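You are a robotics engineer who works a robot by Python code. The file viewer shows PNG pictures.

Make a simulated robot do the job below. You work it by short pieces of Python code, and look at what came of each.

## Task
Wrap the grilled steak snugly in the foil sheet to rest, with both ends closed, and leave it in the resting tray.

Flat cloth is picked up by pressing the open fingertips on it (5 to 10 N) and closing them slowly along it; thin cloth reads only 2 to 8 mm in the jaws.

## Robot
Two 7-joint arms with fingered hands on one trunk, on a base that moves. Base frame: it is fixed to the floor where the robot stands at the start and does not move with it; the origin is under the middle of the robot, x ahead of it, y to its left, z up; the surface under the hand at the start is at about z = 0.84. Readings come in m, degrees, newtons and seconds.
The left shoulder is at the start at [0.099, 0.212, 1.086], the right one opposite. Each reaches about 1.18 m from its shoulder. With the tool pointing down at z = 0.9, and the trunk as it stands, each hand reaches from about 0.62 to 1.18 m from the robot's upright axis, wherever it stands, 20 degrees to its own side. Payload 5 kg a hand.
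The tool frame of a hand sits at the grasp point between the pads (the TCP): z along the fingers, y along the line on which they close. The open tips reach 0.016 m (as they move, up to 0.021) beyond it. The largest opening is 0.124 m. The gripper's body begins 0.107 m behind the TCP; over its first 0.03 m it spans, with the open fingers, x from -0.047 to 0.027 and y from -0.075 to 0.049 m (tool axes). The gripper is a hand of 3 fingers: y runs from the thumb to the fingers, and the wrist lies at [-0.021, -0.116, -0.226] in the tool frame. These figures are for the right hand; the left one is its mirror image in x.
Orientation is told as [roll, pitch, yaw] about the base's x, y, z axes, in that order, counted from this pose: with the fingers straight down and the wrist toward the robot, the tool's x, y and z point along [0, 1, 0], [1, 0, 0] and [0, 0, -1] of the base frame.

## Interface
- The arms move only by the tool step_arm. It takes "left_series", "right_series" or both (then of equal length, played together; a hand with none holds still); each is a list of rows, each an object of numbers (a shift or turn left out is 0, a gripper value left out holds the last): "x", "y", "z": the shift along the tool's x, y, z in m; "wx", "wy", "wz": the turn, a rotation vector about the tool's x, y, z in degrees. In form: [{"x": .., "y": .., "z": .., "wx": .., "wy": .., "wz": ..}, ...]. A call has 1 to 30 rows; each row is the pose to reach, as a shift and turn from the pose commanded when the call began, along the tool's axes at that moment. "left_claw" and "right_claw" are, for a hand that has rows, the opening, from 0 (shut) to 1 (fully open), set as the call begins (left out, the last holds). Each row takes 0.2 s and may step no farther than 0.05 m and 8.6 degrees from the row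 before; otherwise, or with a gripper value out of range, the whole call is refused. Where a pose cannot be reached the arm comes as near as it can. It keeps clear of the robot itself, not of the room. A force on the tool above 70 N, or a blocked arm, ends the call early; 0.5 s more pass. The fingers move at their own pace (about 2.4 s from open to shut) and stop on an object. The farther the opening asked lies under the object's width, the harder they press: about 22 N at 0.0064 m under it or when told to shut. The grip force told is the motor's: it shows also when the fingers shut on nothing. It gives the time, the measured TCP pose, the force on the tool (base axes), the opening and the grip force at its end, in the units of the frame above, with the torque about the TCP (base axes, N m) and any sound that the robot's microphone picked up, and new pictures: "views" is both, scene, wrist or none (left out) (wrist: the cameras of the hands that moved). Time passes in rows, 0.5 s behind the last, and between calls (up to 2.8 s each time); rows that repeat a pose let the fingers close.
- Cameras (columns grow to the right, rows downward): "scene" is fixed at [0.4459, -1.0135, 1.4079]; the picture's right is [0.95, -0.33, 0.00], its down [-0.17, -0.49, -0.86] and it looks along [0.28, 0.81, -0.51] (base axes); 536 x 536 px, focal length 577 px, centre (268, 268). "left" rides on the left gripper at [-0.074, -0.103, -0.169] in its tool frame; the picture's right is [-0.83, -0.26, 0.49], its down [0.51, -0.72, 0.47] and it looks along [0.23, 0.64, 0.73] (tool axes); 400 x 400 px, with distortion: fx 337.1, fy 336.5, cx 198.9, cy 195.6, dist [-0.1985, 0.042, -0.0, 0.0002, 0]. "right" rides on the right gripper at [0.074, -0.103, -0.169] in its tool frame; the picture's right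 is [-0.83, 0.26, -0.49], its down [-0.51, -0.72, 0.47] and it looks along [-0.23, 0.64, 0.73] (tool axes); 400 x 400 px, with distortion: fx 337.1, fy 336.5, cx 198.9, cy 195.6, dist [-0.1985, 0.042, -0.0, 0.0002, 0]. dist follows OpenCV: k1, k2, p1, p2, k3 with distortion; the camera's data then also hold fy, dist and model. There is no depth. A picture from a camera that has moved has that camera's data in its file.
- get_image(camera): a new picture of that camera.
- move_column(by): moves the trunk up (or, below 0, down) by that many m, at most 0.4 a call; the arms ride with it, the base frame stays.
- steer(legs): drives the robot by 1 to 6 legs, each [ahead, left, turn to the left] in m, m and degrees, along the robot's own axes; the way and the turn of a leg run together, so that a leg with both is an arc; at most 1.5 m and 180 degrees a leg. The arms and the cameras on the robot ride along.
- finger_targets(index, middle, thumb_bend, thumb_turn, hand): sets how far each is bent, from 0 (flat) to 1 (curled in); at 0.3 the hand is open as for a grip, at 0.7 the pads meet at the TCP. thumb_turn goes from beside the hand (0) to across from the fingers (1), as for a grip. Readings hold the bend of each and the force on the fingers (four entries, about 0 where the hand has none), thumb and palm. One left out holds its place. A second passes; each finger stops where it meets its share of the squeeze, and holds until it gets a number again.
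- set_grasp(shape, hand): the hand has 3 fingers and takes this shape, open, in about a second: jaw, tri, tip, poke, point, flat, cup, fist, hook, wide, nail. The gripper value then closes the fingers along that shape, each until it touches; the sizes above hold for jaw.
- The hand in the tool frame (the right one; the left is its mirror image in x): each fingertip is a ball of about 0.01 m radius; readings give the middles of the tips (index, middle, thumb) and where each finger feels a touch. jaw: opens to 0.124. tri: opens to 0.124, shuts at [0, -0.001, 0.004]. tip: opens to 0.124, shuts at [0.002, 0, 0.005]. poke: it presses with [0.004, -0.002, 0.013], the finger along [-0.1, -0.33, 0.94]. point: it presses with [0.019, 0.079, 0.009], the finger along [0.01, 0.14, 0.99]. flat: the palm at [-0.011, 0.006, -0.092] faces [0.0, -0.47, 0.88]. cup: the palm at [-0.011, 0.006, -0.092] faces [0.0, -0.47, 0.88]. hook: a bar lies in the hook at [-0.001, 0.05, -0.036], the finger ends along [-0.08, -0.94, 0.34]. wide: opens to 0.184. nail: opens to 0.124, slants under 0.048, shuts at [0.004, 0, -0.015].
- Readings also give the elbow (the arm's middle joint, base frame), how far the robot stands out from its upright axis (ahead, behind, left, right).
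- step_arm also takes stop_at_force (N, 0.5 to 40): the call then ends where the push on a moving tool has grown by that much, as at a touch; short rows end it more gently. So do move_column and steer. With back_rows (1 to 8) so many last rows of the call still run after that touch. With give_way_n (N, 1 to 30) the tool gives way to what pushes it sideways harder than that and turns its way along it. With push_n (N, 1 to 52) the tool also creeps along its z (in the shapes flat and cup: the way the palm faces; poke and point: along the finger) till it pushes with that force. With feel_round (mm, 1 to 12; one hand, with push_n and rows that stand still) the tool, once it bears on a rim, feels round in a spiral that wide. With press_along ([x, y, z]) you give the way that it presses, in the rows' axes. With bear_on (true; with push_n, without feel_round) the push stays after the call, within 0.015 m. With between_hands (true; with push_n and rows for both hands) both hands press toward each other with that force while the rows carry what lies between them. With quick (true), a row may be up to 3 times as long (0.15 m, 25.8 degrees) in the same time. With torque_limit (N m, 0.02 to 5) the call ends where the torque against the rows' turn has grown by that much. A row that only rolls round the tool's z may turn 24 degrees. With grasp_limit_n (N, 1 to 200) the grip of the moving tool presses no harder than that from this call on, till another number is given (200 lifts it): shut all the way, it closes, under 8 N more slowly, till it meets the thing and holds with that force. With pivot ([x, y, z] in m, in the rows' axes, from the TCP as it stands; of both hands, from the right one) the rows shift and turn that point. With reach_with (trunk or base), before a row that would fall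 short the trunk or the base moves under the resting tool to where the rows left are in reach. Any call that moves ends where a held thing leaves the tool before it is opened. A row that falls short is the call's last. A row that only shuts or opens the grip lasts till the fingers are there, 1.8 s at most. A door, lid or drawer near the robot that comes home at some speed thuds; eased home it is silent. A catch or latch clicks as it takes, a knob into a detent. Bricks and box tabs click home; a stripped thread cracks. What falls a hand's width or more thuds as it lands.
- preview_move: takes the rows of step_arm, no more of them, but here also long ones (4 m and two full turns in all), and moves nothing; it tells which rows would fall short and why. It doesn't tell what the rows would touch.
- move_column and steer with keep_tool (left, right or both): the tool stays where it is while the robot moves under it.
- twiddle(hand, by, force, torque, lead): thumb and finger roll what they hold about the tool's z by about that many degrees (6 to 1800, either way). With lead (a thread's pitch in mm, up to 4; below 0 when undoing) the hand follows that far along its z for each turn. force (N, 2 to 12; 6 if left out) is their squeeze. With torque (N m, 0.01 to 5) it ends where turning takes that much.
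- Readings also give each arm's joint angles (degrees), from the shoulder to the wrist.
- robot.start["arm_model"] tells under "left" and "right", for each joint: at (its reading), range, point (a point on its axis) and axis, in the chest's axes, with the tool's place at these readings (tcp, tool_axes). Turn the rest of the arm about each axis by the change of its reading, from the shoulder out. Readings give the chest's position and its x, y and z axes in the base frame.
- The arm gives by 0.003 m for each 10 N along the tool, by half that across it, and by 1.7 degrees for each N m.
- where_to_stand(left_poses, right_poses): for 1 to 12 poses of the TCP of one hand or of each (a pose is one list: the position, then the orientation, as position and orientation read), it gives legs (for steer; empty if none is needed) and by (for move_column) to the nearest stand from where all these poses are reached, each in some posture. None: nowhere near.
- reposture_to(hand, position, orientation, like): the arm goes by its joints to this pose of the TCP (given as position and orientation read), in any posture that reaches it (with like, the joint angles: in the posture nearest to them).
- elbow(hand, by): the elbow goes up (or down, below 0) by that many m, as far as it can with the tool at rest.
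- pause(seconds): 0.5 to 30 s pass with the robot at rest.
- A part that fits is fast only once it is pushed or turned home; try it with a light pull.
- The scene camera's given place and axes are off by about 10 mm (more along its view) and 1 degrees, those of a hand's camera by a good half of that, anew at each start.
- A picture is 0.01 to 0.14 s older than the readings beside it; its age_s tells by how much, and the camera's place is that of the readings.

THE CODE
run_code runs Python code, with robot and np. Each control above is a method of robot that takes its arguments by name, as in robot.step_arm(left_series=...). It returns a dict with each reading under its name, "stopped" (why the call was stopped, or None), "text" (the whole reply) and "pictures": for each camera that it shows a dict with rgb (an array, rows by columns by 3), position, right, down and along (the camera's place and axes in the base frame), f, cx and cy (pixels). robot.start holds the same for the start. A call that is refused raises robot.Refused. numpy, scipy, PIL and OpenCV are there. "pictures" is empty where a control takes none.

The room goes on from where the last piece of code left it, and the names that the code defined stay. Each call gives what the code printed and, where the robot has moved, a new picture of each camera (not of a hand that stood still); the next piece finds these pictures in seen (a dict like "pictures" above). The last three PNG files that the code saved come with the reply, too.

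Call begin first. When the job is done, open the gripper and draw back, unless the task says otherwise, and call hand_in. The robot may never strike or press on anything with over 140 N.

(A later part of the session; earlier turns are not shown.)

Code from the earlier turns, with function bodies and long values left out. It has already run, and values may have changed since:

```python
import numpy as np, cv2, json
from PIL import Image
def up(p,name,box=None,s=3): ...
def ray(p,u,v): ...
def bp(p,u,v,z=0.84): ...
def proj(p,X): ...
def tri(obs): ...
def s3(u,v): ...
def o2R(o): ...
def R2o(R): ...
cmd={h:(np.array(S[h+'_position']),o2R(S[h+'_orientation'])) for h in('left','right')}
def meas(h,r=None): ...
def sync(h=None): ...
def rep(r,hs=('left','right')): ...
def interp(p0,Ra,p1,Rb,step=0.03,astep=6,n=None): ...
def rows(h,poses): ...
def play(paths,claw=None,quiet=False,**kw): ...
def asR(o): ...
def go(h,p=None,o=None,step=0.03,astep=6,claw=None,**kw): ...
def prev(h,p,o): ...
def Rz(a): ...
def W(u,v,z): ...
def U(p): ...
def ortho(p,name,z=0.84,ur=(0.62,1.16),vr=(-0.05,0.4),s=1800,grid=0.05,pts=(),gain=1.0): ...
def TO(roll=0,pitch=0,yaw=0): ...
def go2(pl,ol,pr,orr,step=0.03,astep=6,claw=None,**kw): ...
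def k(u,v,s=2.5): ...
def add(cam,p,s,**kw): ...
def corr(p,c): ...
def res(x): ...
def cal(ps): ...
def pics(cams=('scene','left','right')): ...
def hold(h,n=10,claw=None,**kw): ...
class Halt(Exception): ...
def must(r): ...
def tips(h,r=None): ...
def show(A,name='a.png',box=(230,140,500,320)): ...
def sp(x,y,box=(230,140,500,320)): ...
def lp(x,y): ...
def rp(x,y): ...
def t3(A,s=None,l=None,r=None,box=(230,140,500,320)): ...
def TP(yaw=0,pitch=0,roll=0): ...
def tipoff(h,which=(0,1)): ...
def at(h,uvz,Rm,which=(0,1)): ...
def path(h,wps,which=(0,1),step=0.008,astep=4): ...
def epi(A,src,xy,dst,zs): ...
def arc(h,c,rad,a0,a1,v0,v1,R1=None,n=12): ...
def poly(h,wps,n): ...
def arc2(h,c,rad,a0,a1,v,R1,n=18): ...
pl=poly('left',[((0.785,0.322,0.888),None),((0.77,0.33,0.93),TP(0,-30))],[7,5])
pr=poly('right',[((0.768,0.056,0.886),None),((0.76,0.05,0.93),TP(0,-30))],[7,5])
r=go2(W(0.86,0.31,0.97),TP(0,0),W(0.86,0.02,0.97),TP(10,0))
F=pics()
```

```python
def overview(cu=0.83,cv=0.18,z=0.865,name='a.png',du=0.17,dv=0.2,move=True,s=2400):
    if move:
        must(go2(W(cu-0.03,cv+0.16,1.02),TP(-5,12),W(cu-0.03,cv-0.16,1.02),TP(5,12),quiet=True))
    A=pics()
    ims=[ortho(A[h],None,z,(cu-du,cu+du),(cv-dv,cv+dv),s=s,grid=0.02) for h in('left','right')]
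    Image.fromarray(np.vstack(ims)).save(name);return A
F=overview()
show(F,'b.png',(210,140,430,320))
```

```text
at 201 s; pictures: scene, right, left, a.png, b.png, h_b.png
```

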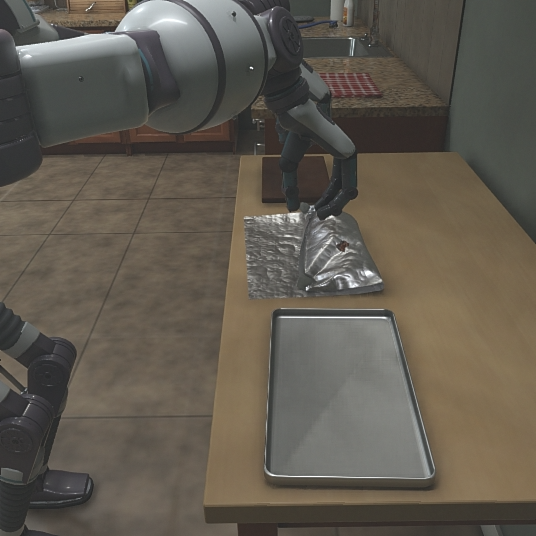

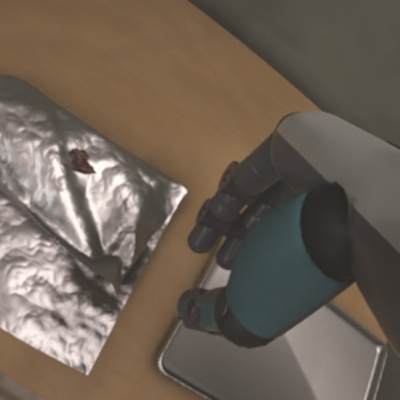

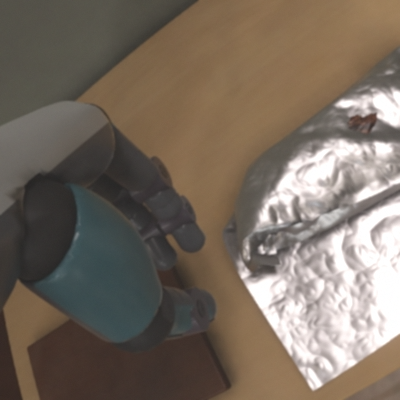

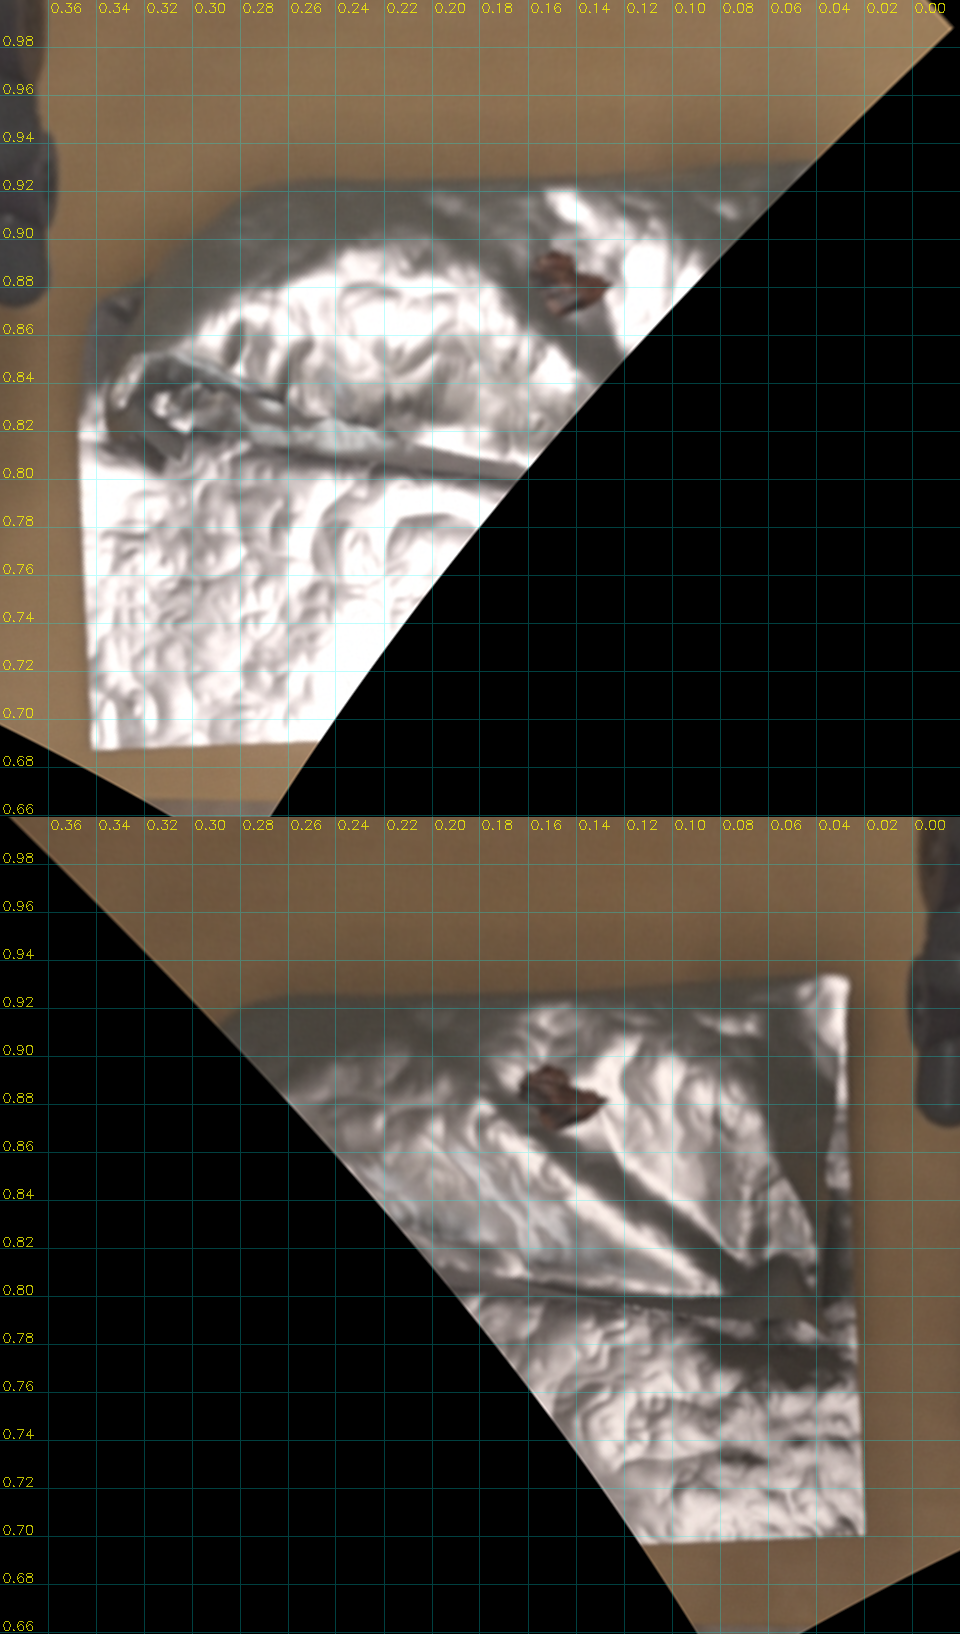

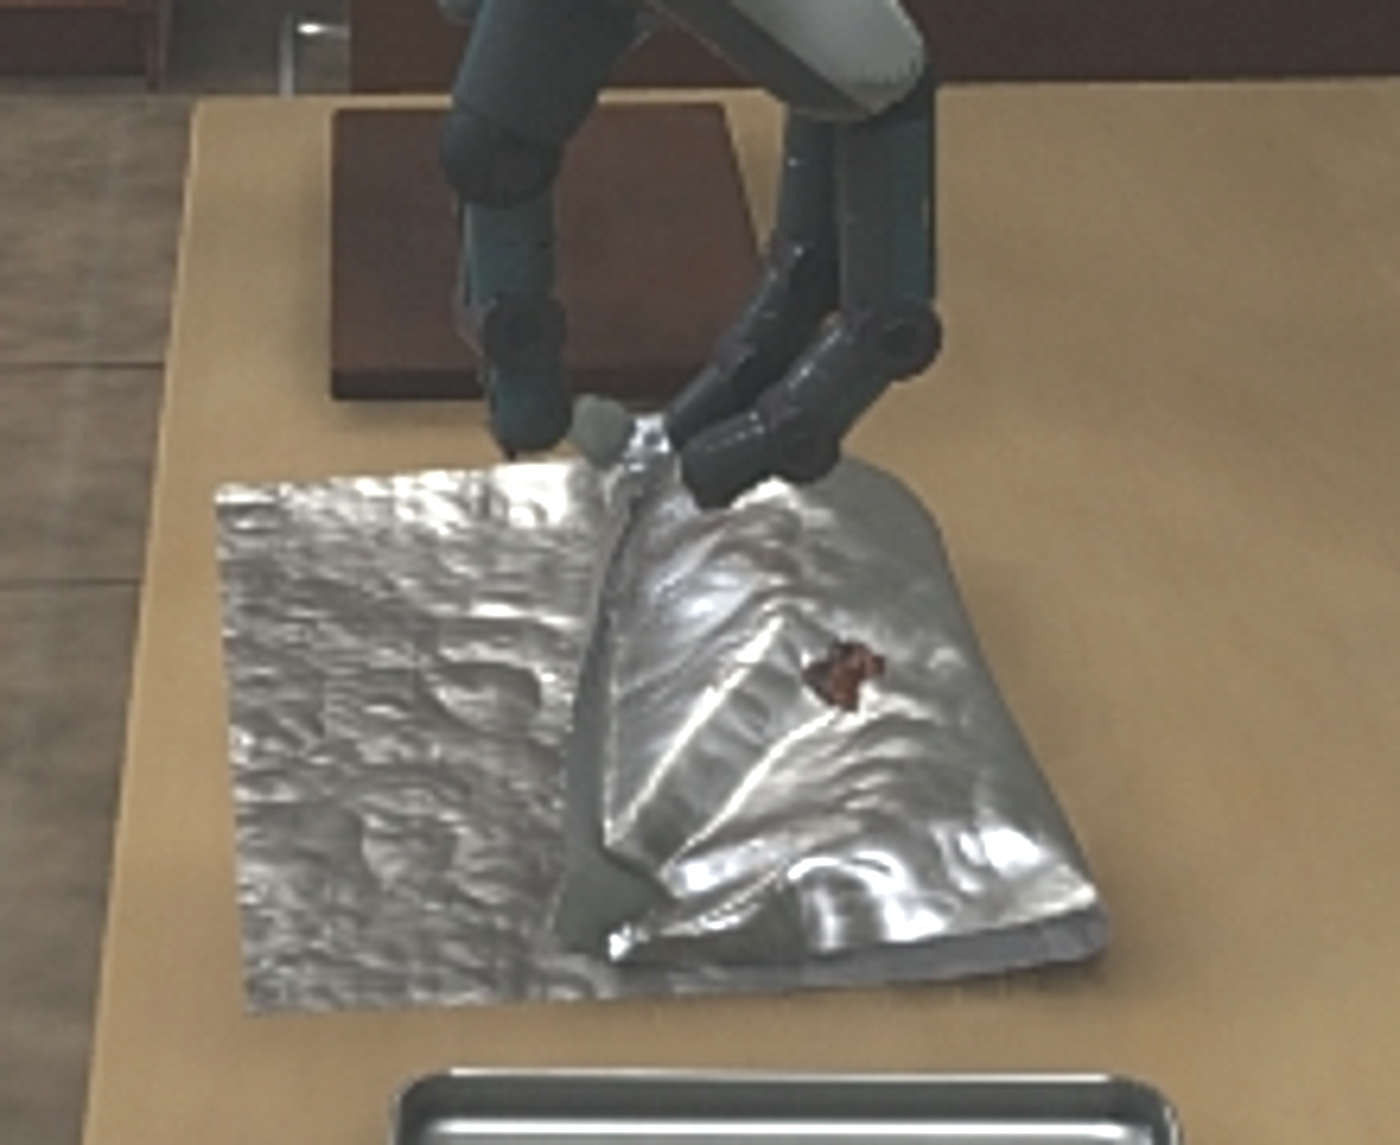

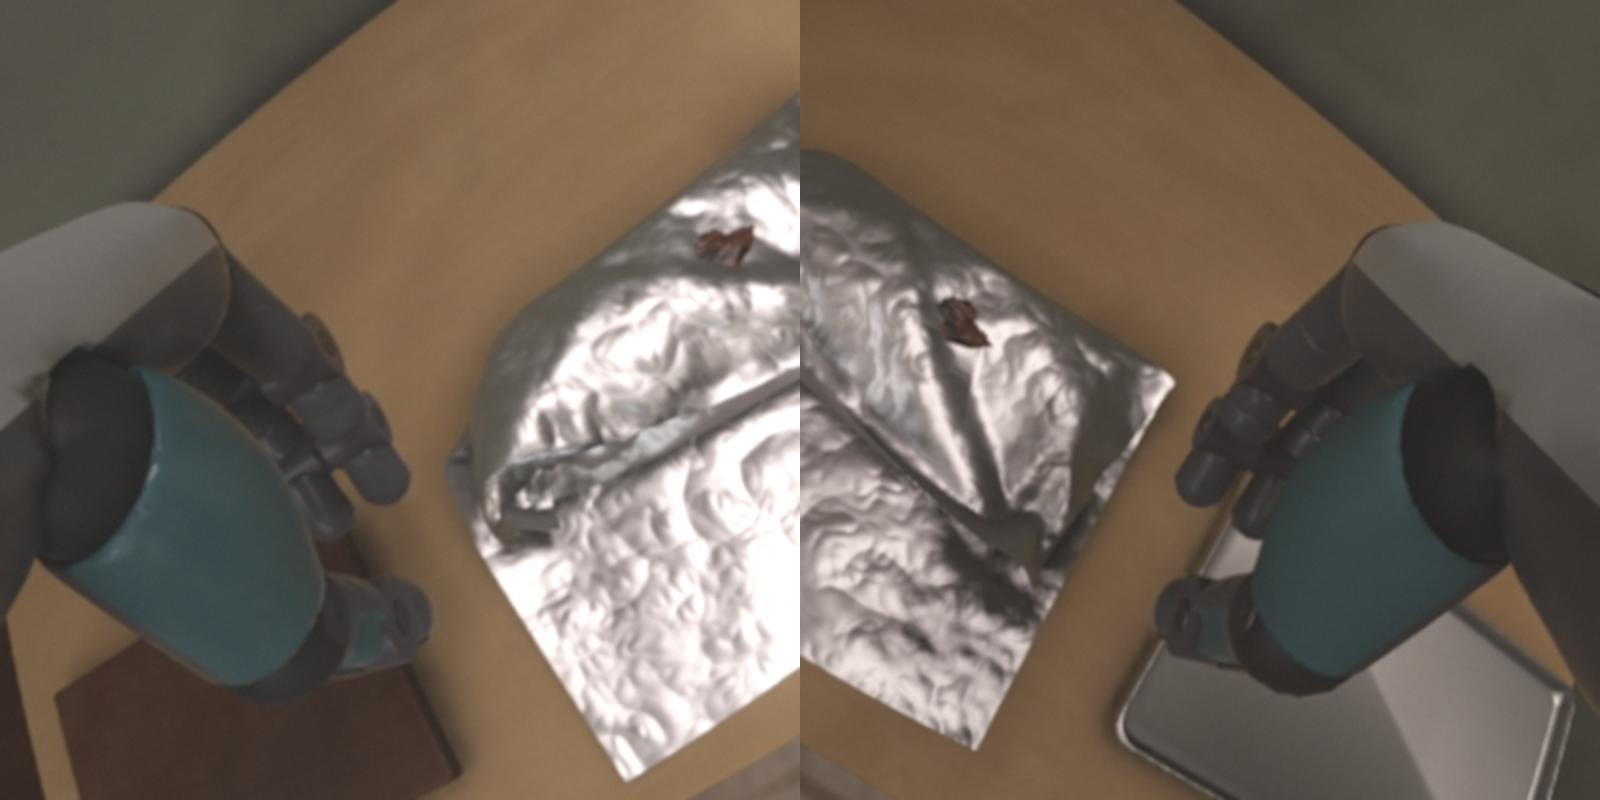

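```python
def straddle(h,u,v,yaw,open0,zlow=0.861,lim=8,ztop=0.905,pitch=0,close=0.0,hold_after=False):
    Rm=TP(yaw,pitch)
    must(go(h,W(u,v,ztop),Rm,claw=open0,step=0.02,quiet=True))
    hold(h,3,quiet=True)
    r=go(h,W(u,v,zlow),step=0.005,stop_at_force=7,quiet=True)
    r=hold(h,7,claw=close,grasp_limit_n=lim)
    print(tips(h)[:,:2].ravel())
    if not hold_after:
        hold(h,4,claw=open0,quiet=True);go(h,W(u,v,ztop),step=0.008,quiet=True)
    return r
r=must(go('right',W(0.80,-0.04,0.96),TP(35,0),quiet=True))
r=straddle('left',0.880,0.225,0,0.80,hold_after=True)
F=pics();show(F,'b.png',(210,140,430,320))
```

```text
left p [0.905, -0.0574, 0.8601] o [0.2, -0.1, -18.0] F [-0.2, 0.3, -0.3] gap 0.0837 gf 8.2 ff [0.7, 0.3, 0.1, 0.0, 1.2, 0.0]
[0.9325 0.2163 0.9298 0.241  0.8282 0.2253]
at 211 s; pictures: scene, right, left, b.png, h_b.png
```

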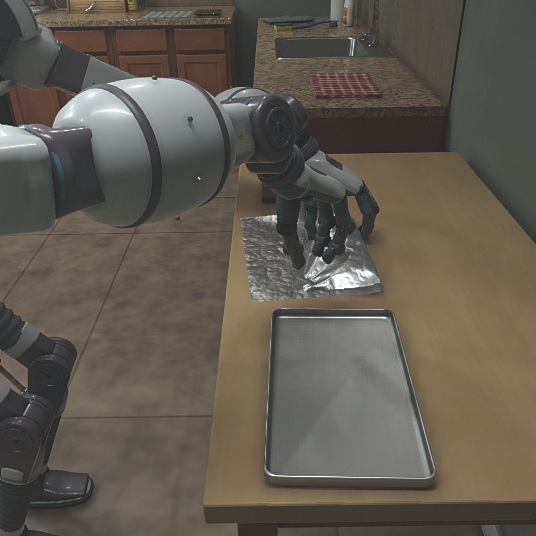

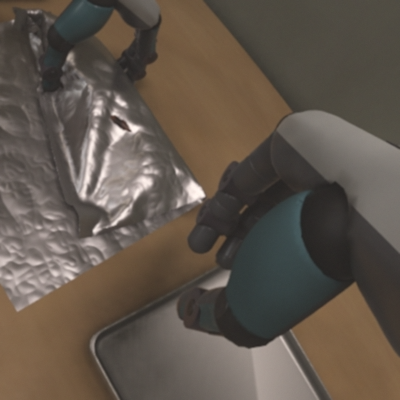

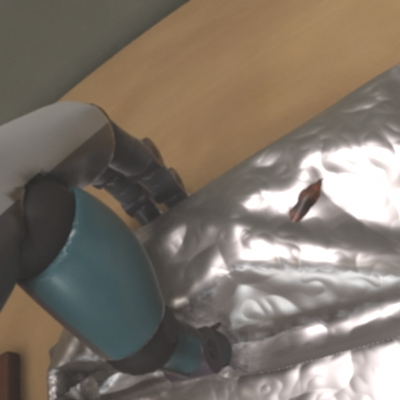

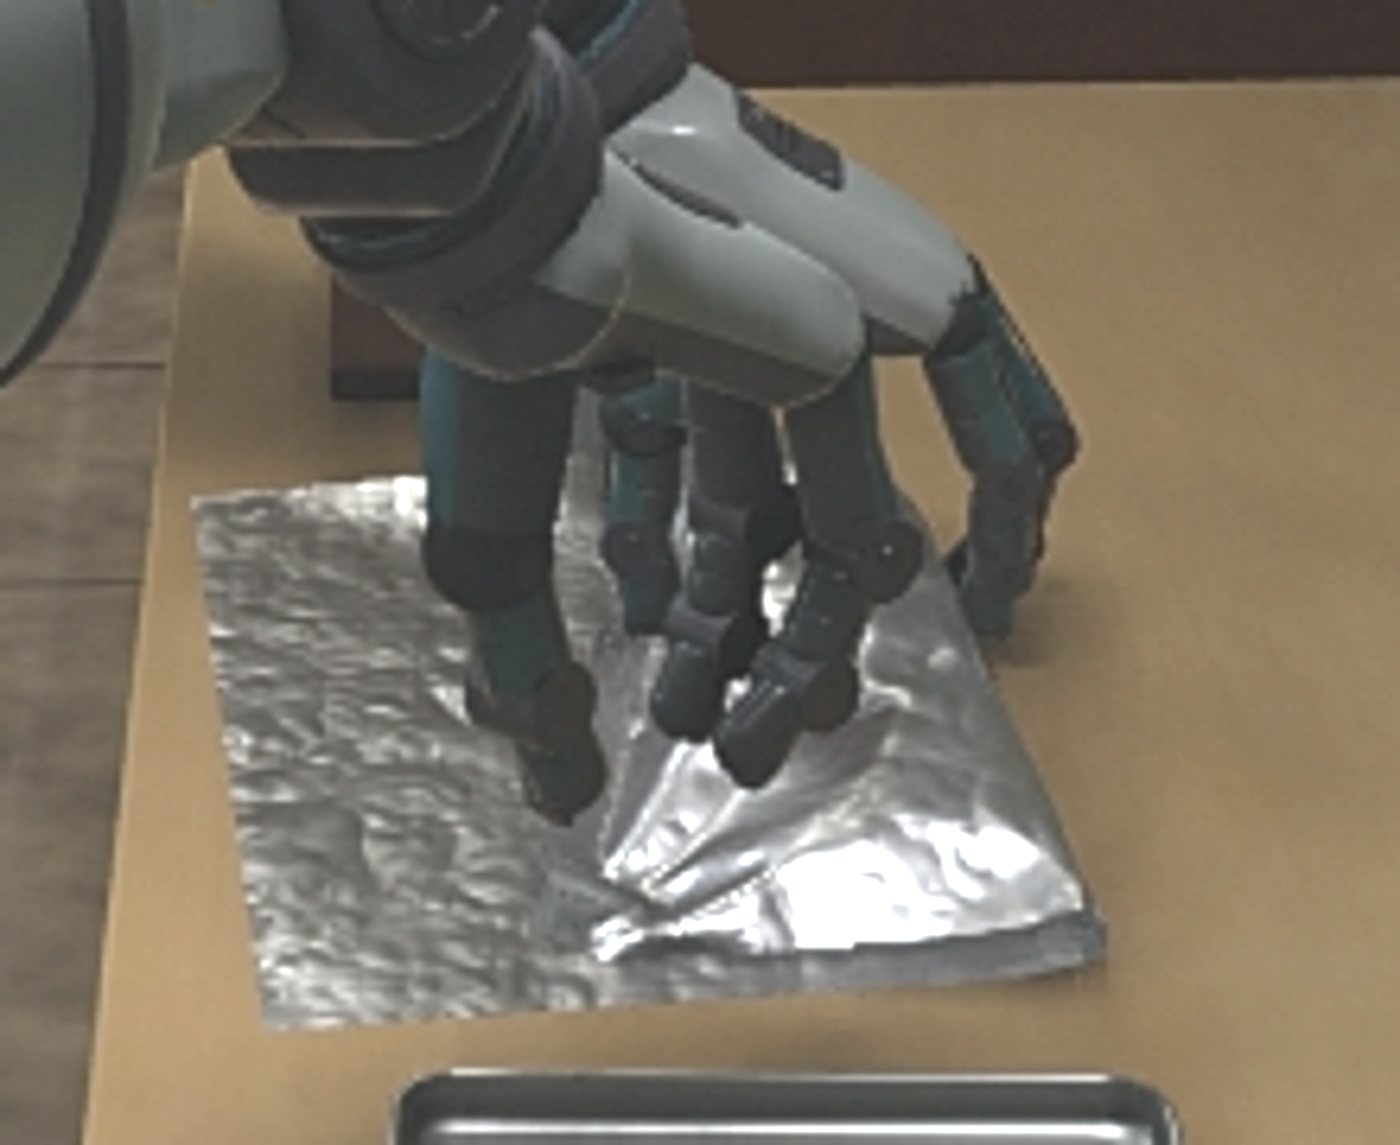

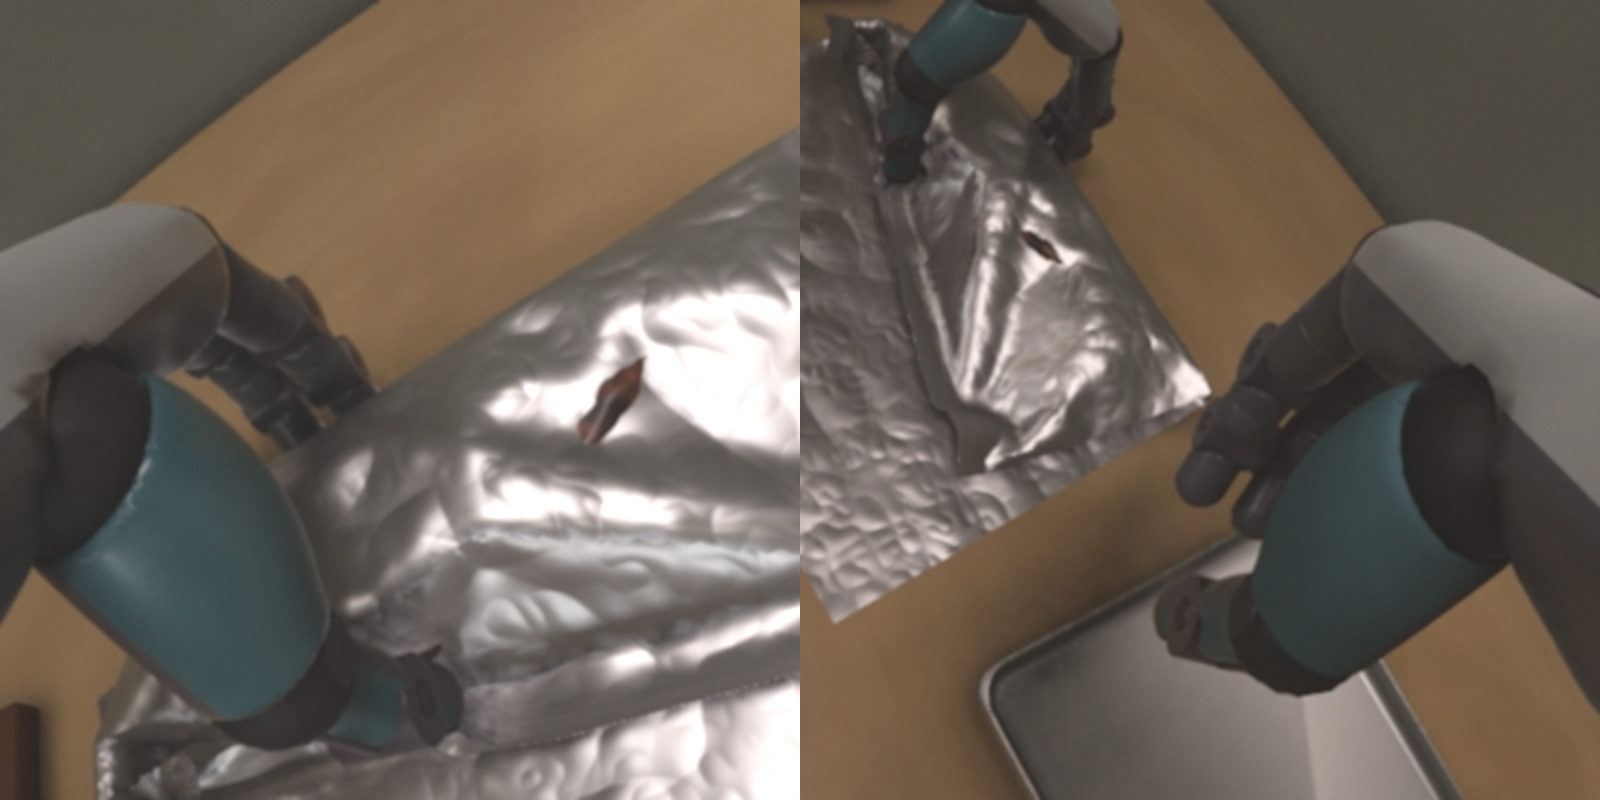

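```python
hold('left',4,claw=0.8,quiet=True);go('left',W(0.88,0.225,0.905),step=0.008,quiet=True)
r=straddle('left',0.887,0.165,8,0.74,close=0.58)
r=straddle('left',0.900,0.108,10,0.60,close=0.40)
r=must(go('left',W(0.86,0.26,0.97),TP(0,0)))
F=pics();show(F,'b.png',(210,140,430,320))
```

```text
left p [0.8933, -0.1169, 0.8609] o [-0.2, -0.2, -10.2] F [1.0, -0.7, 0.2] gap 0.0689 gf 0.5 ff [0.1, 0.3, 0.1, 0.0, 0.0, 0.1]
[0.9286 0.1612 0.9291 0.1863 0.8417 0.1586]
left p [0.8877, -0.173, 0.8606] o [0.0, -0.1, -7.8] F [1.1, 0.0, 0.4] gap 0.0464 gf 0.2 ff [0.1, 0.1, 0.1, 0.1, 0.0, 0.0]
[0.931  0.1066 0.926  0.1315 0.8628 0.1031]
left p [0.8974, -0.0184, 0.9692] o [0.1, -0.2, -18.0] F [0.2, 0.5, -0.6] gap 0.071 gf 0.0 ff [0.0, 0.0, 0.1, 0.0, 0.0, 0.0]
at 235 s; pictures: scene, left, b.png, h_b.png
```

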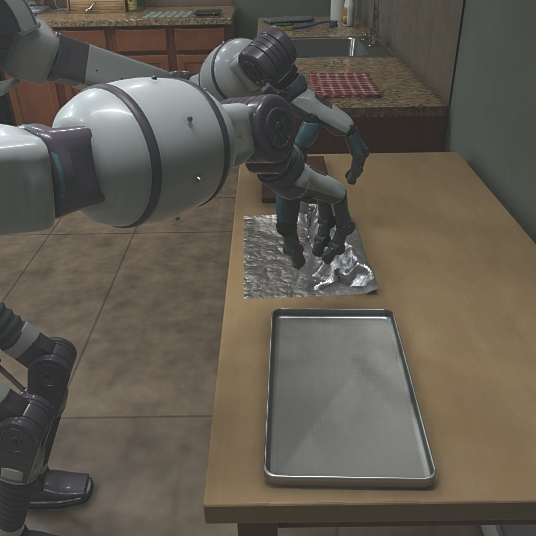

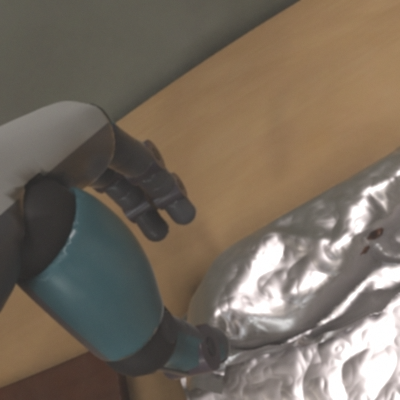

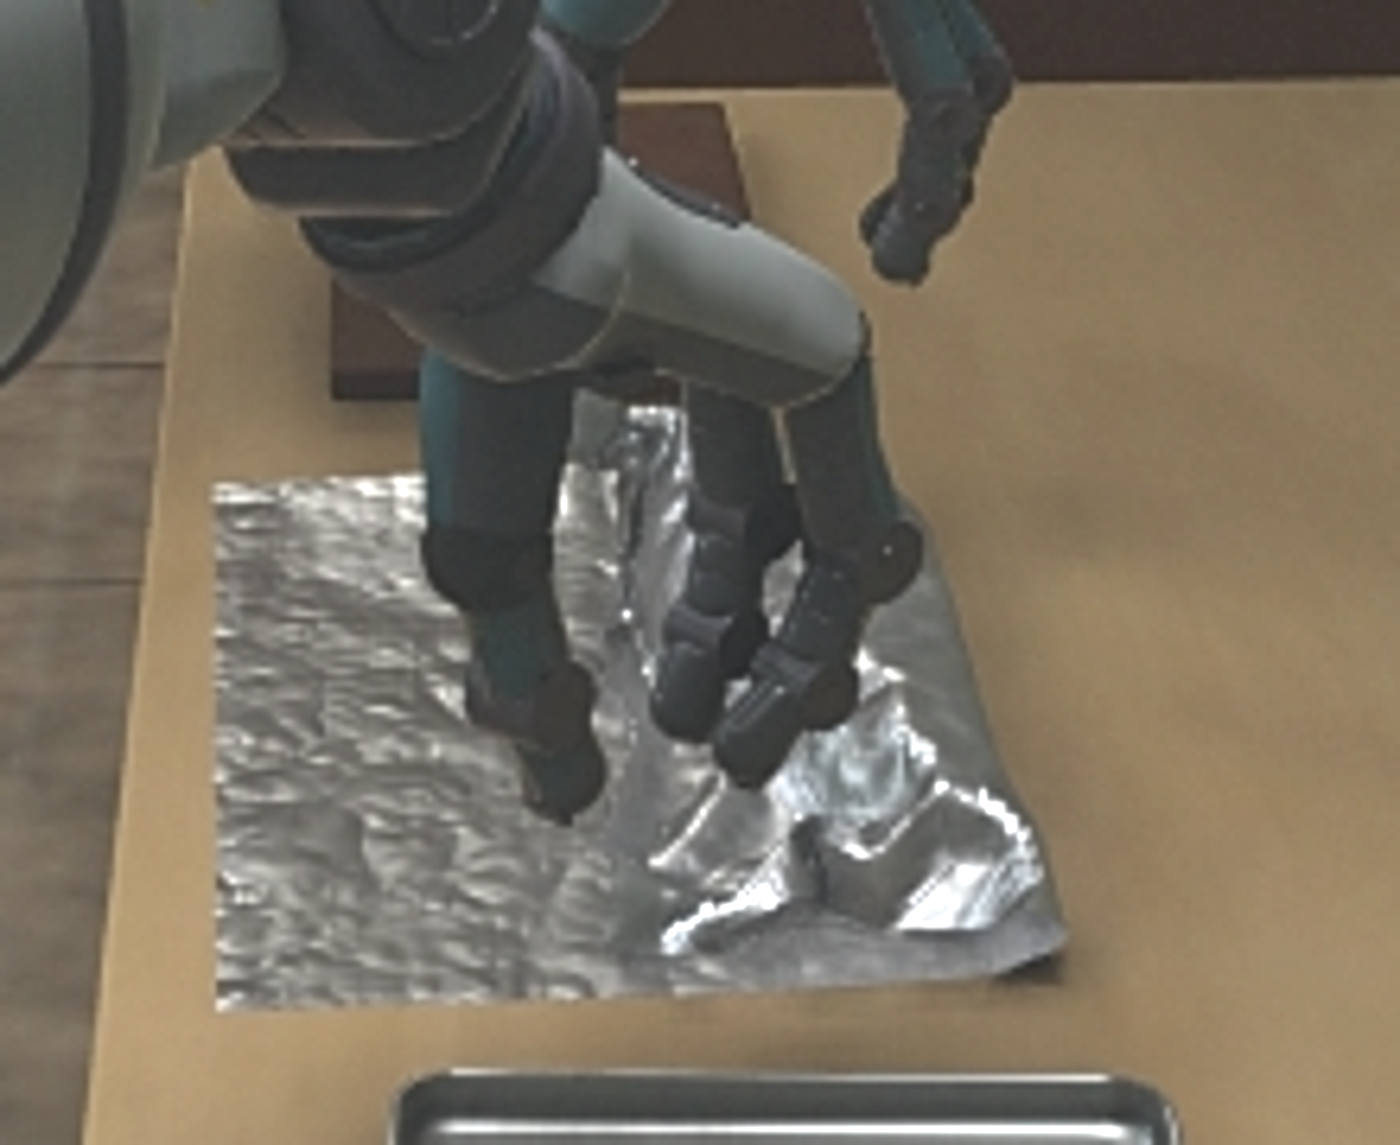

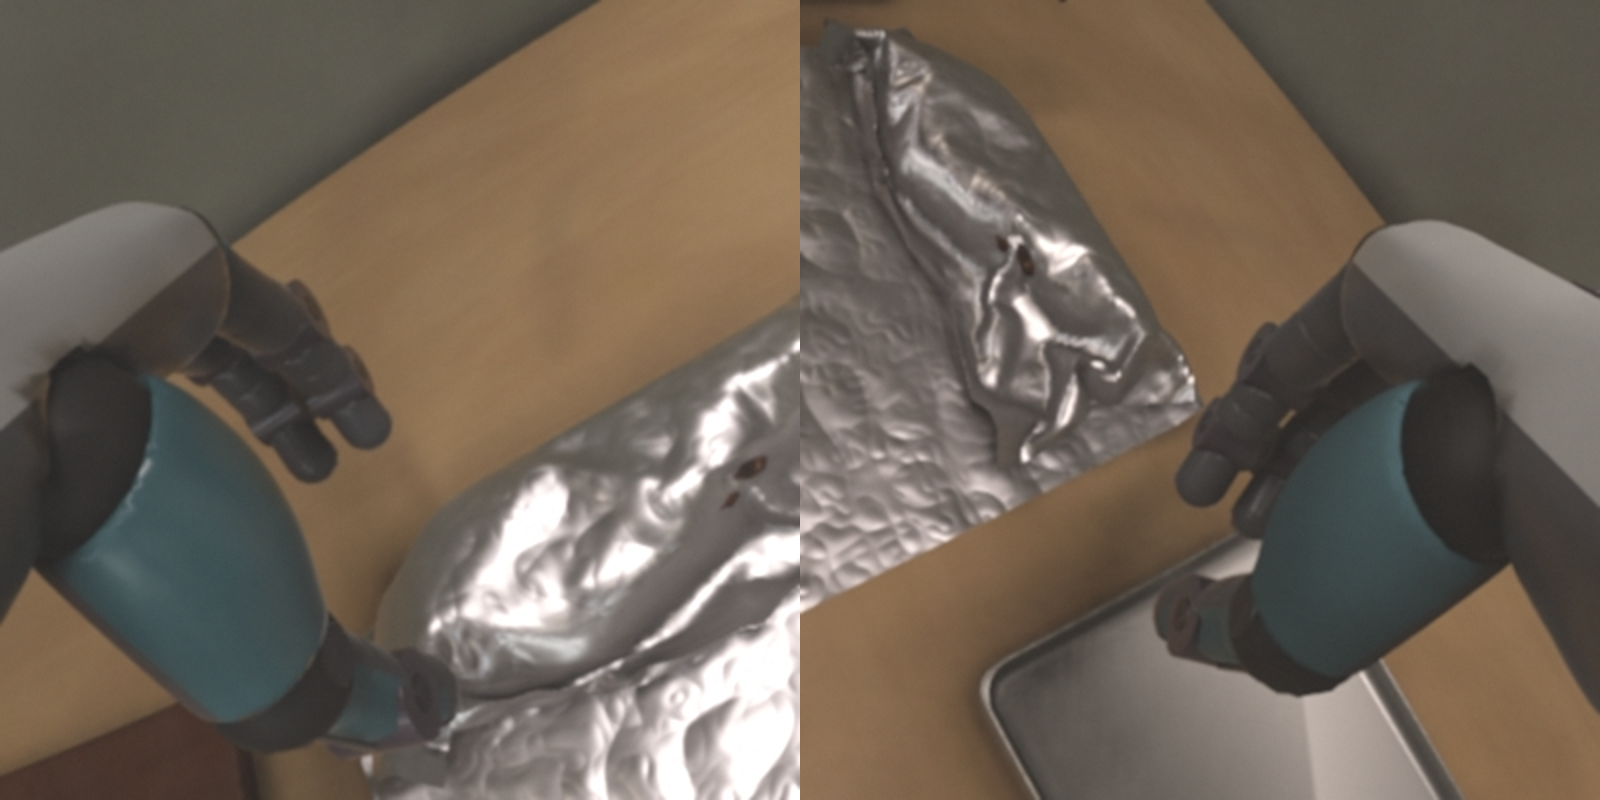

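```python
print('edge',U(bp(F['scene'],*sp(150,480,(210,140,430,320)),0.841)),U(bp(F['scene'],*sp(105,1000,(210,140,430,320)),0.841)))
print('foil',U(bp(F['scene'],*sp(215,484,(210,140,430,320)),0.843)),U(bp(F['scene'],*sp(216,1010,(210,140,430,320)),0.843)))
r=straddle('left',0.881,0.212,0,0.82,zlow=0.862,lim=12,hold_after=True)
r=go('left',W(0.881-0.068,0.212,0.8625),TP(-2,0),step=0.005)
F=pics();show(F,'b.png',(190,140,410,320))
```

```text
edge [0.6606 0.3617 0.841 ] [0.6595 0.0287 0.841 ]
foil [0.6838 0.3531 0.843 ] [0.6904 0.0194 0.843 ]
left p [0.9019, -0.0689, 0.8621] o [0.2, -0.2, -18.0] F [-0.2, -1.0, -0.1] gap 0.0787 gf 11.6 ff [0.8, 0.5, 0.1, 0.1, 1.8, 0.0]
[0.9272 0.2053 0.9285 0.2292 0.828  0.2125]
left p [0.8378, -0.0487, 0.8632] o [-0.1, 0.1, -19.8] F [0.1, 0.0, 0.8] gap 0.0787 gf 12.1 ff [0.7, 0.5, 0.1, 0.1, 1.7, 0.0]
at 245 s; pictures: scene, left, b.png, h_b.png
```

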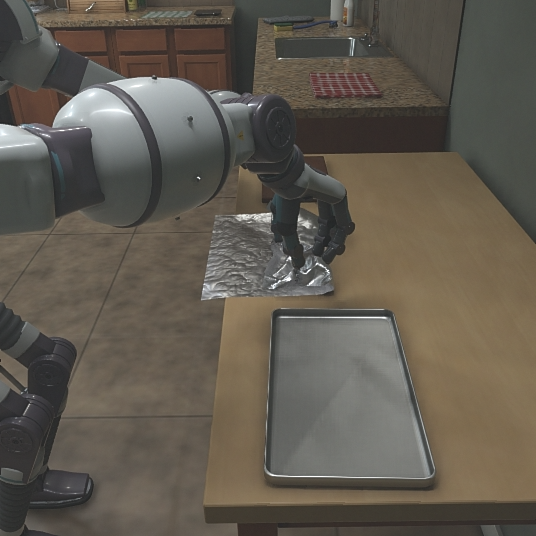

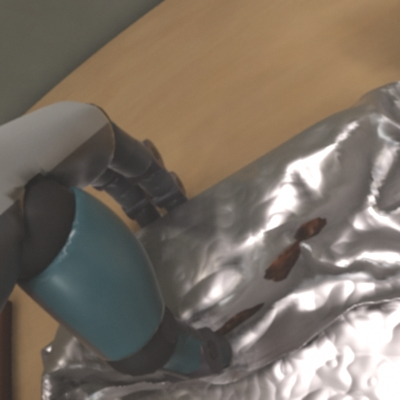

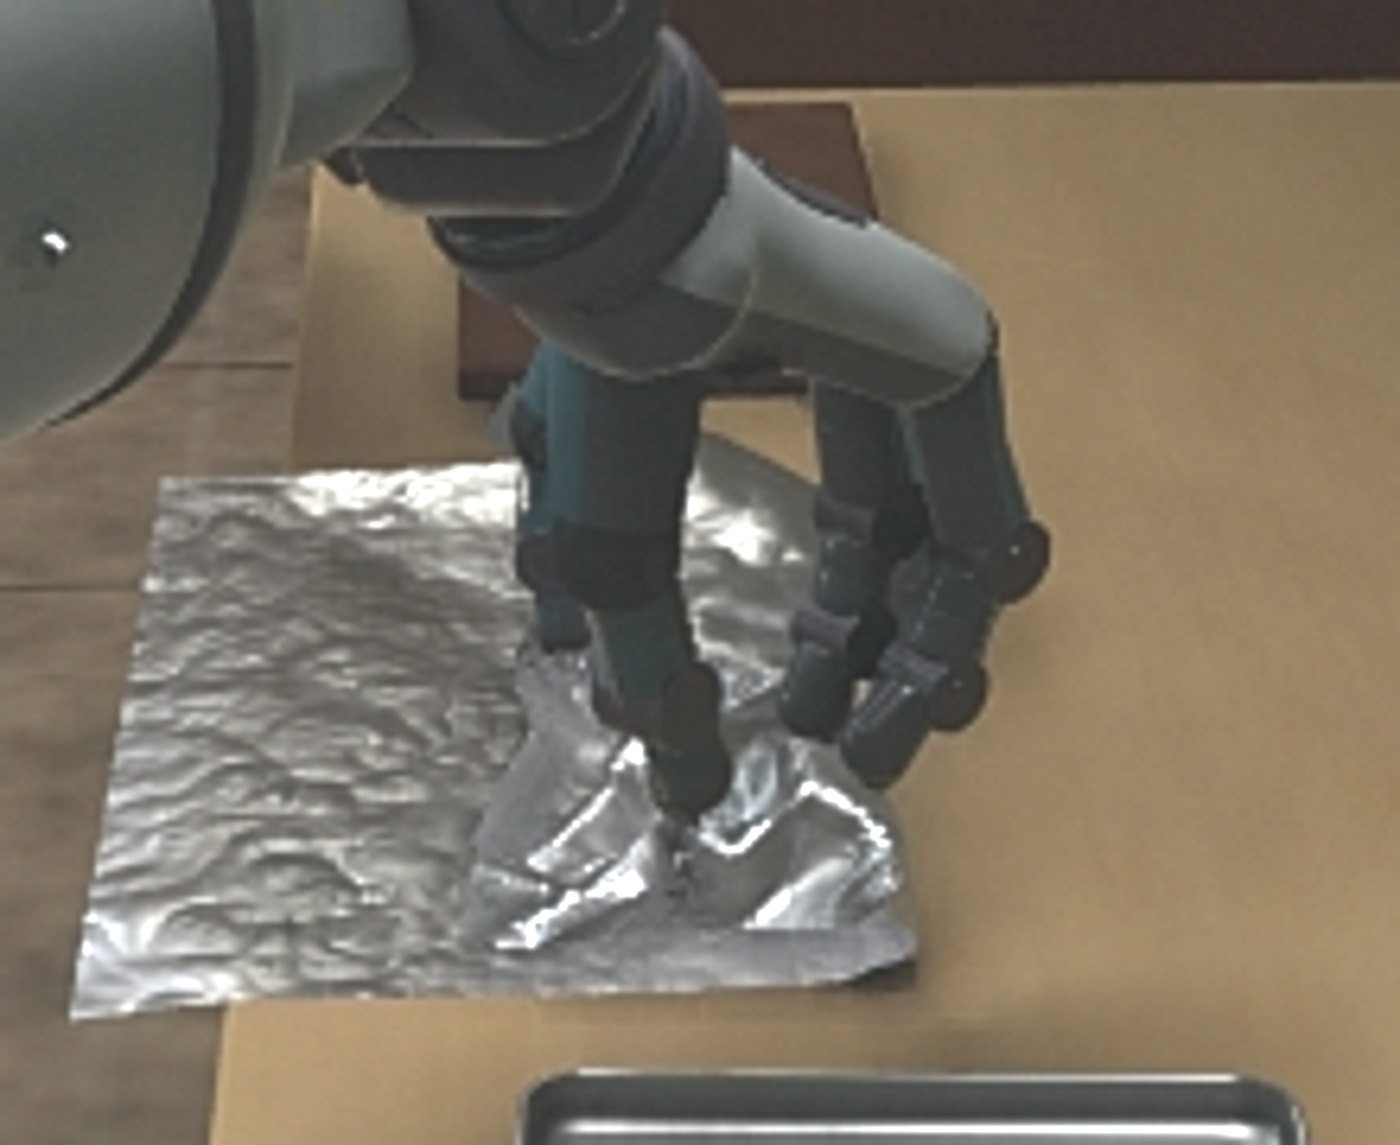

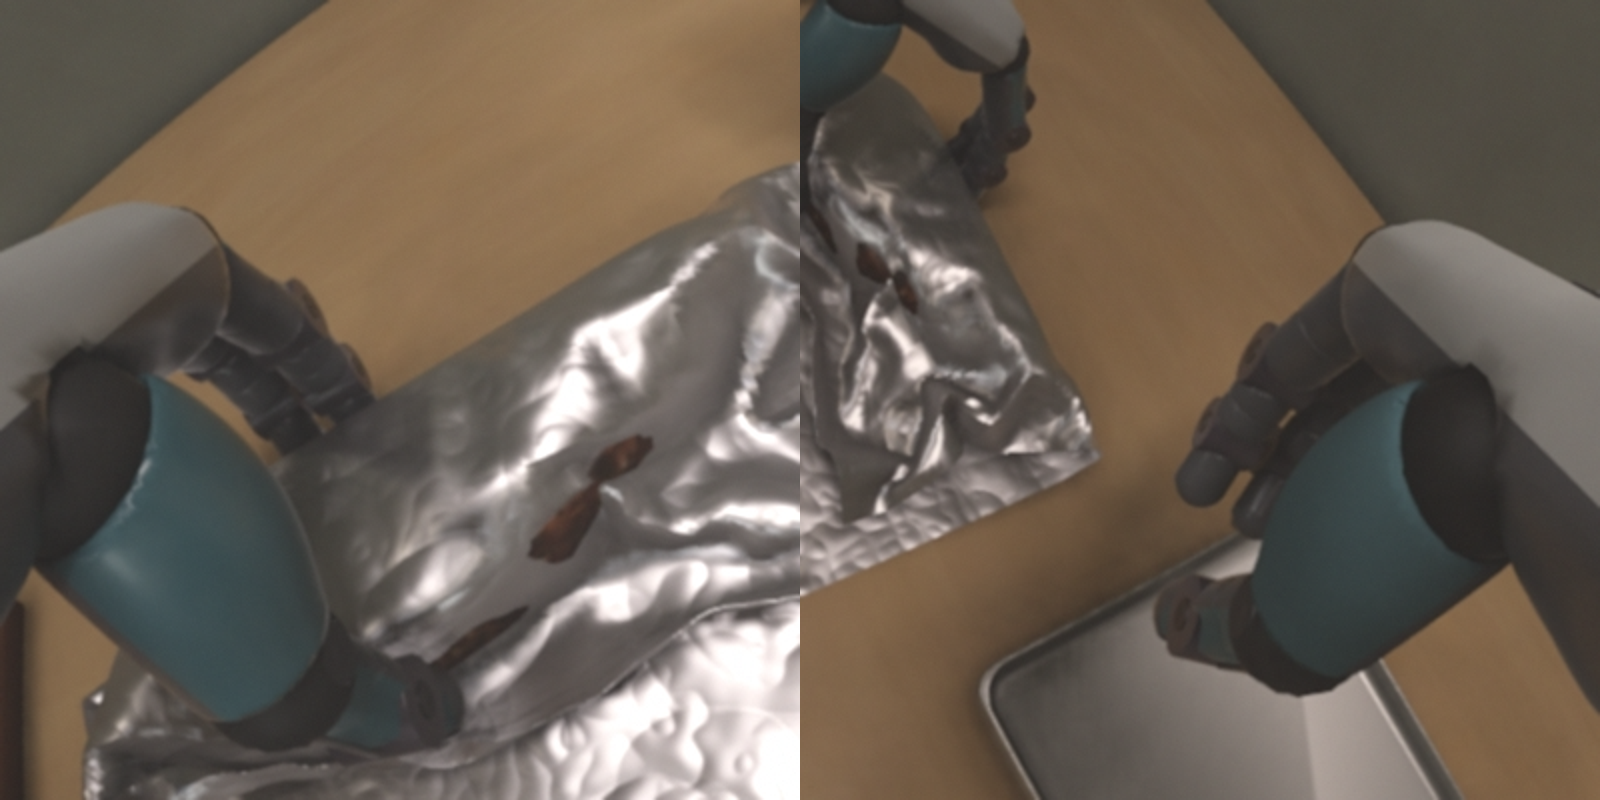

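```python
bx3=(190,140,410,320)
print(U(bp(F['scene'],*sp(160,478,bx3),0.843)),U(bp(F['scene'],*sp(72,1020,bx3),0.843)))
hold('left',5,claw=0.84,quiet=True);must(go('left',cmd['left'][0]+[0,0,0.06],step=0.008,quiet=True))
must(go2(W(0.78,0.31,0.96),TP(0,0),W(0.78,0.03,0.96),TP(0,0),claw={'left':0.28,'right':0.28},quiet=True))
r=robot.steer(legs=[[-0.22,0,0]]);rep(r);sync()
print(U([*r['robot x, y, heading'][:2],0]),U(cmd['left'][0]),U(cmd['right'][0]))
r=must(go2(W(0.575,0.30,0.885),TP(-4,-45),W(0.575,0.065,0.885),TP(4,-45)))
print(r['left_elbow'],r['right_elbow'],r['left_joint angles'],r['right_joint angles'])
F=pics();bx4=(130,140,380,330);show(F,'b.png',bx4)
```

```text
[0.6192 0.3613 0.843 ] [0.6163 0.0176 0.843 ]
left p [0.6279, 0.1218, 0.9607] o [-0.1, 0.1, -18.0] F [0.3, 0.2, -0.4] gap 0.0353 gf 0.0 ff [0.1, 0.0, 0.0, 0.0, 0.1, 0.0]
right p [0.5393, -0.1451, 0.9592] o [0.2, -0.3, -17.9] F [0.0, -0.1, 0.2] gap 0.0348 gf 0.0 ff [0.0, 0.0, 0.0, 0.0, 0.1, 0.0]
[-0.1198  0.1909  0.    ] [0.5595 0.3099 0.9607] [0.5577 0.0287 0.9592]
left p [0.6405, 0.1073, 0.8845] o [-0.3, -45.1, -21.7] F [-0.6, -0.2, -0.5] gap 0.0354 gf 0.0 ff [0.1, 0.1, 0.0, 0.1, 0.0, 0.1]
right p [0.5669, -0.1166, 0.8865] o [0.0, -45.0, -13.9] F [-0.3, 0.0, 0.9] gap 0.0351 gf 0.1 ff [0.1, 0.1, 0.1, 0.0, 0.0, 0.0]
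[0.3636, 0.6565, 0.9458] [0.1206, -0.4414, 1.115] [59.0, 47.8, -62.3, 127.9, -29.6, -65.4, 80.2] [98.4, 53.1, -107.7, 128.4, -26.9, -76.5, 106.1]
at 254 s; pictures: scene, right, left, b.png, h_b.png
```

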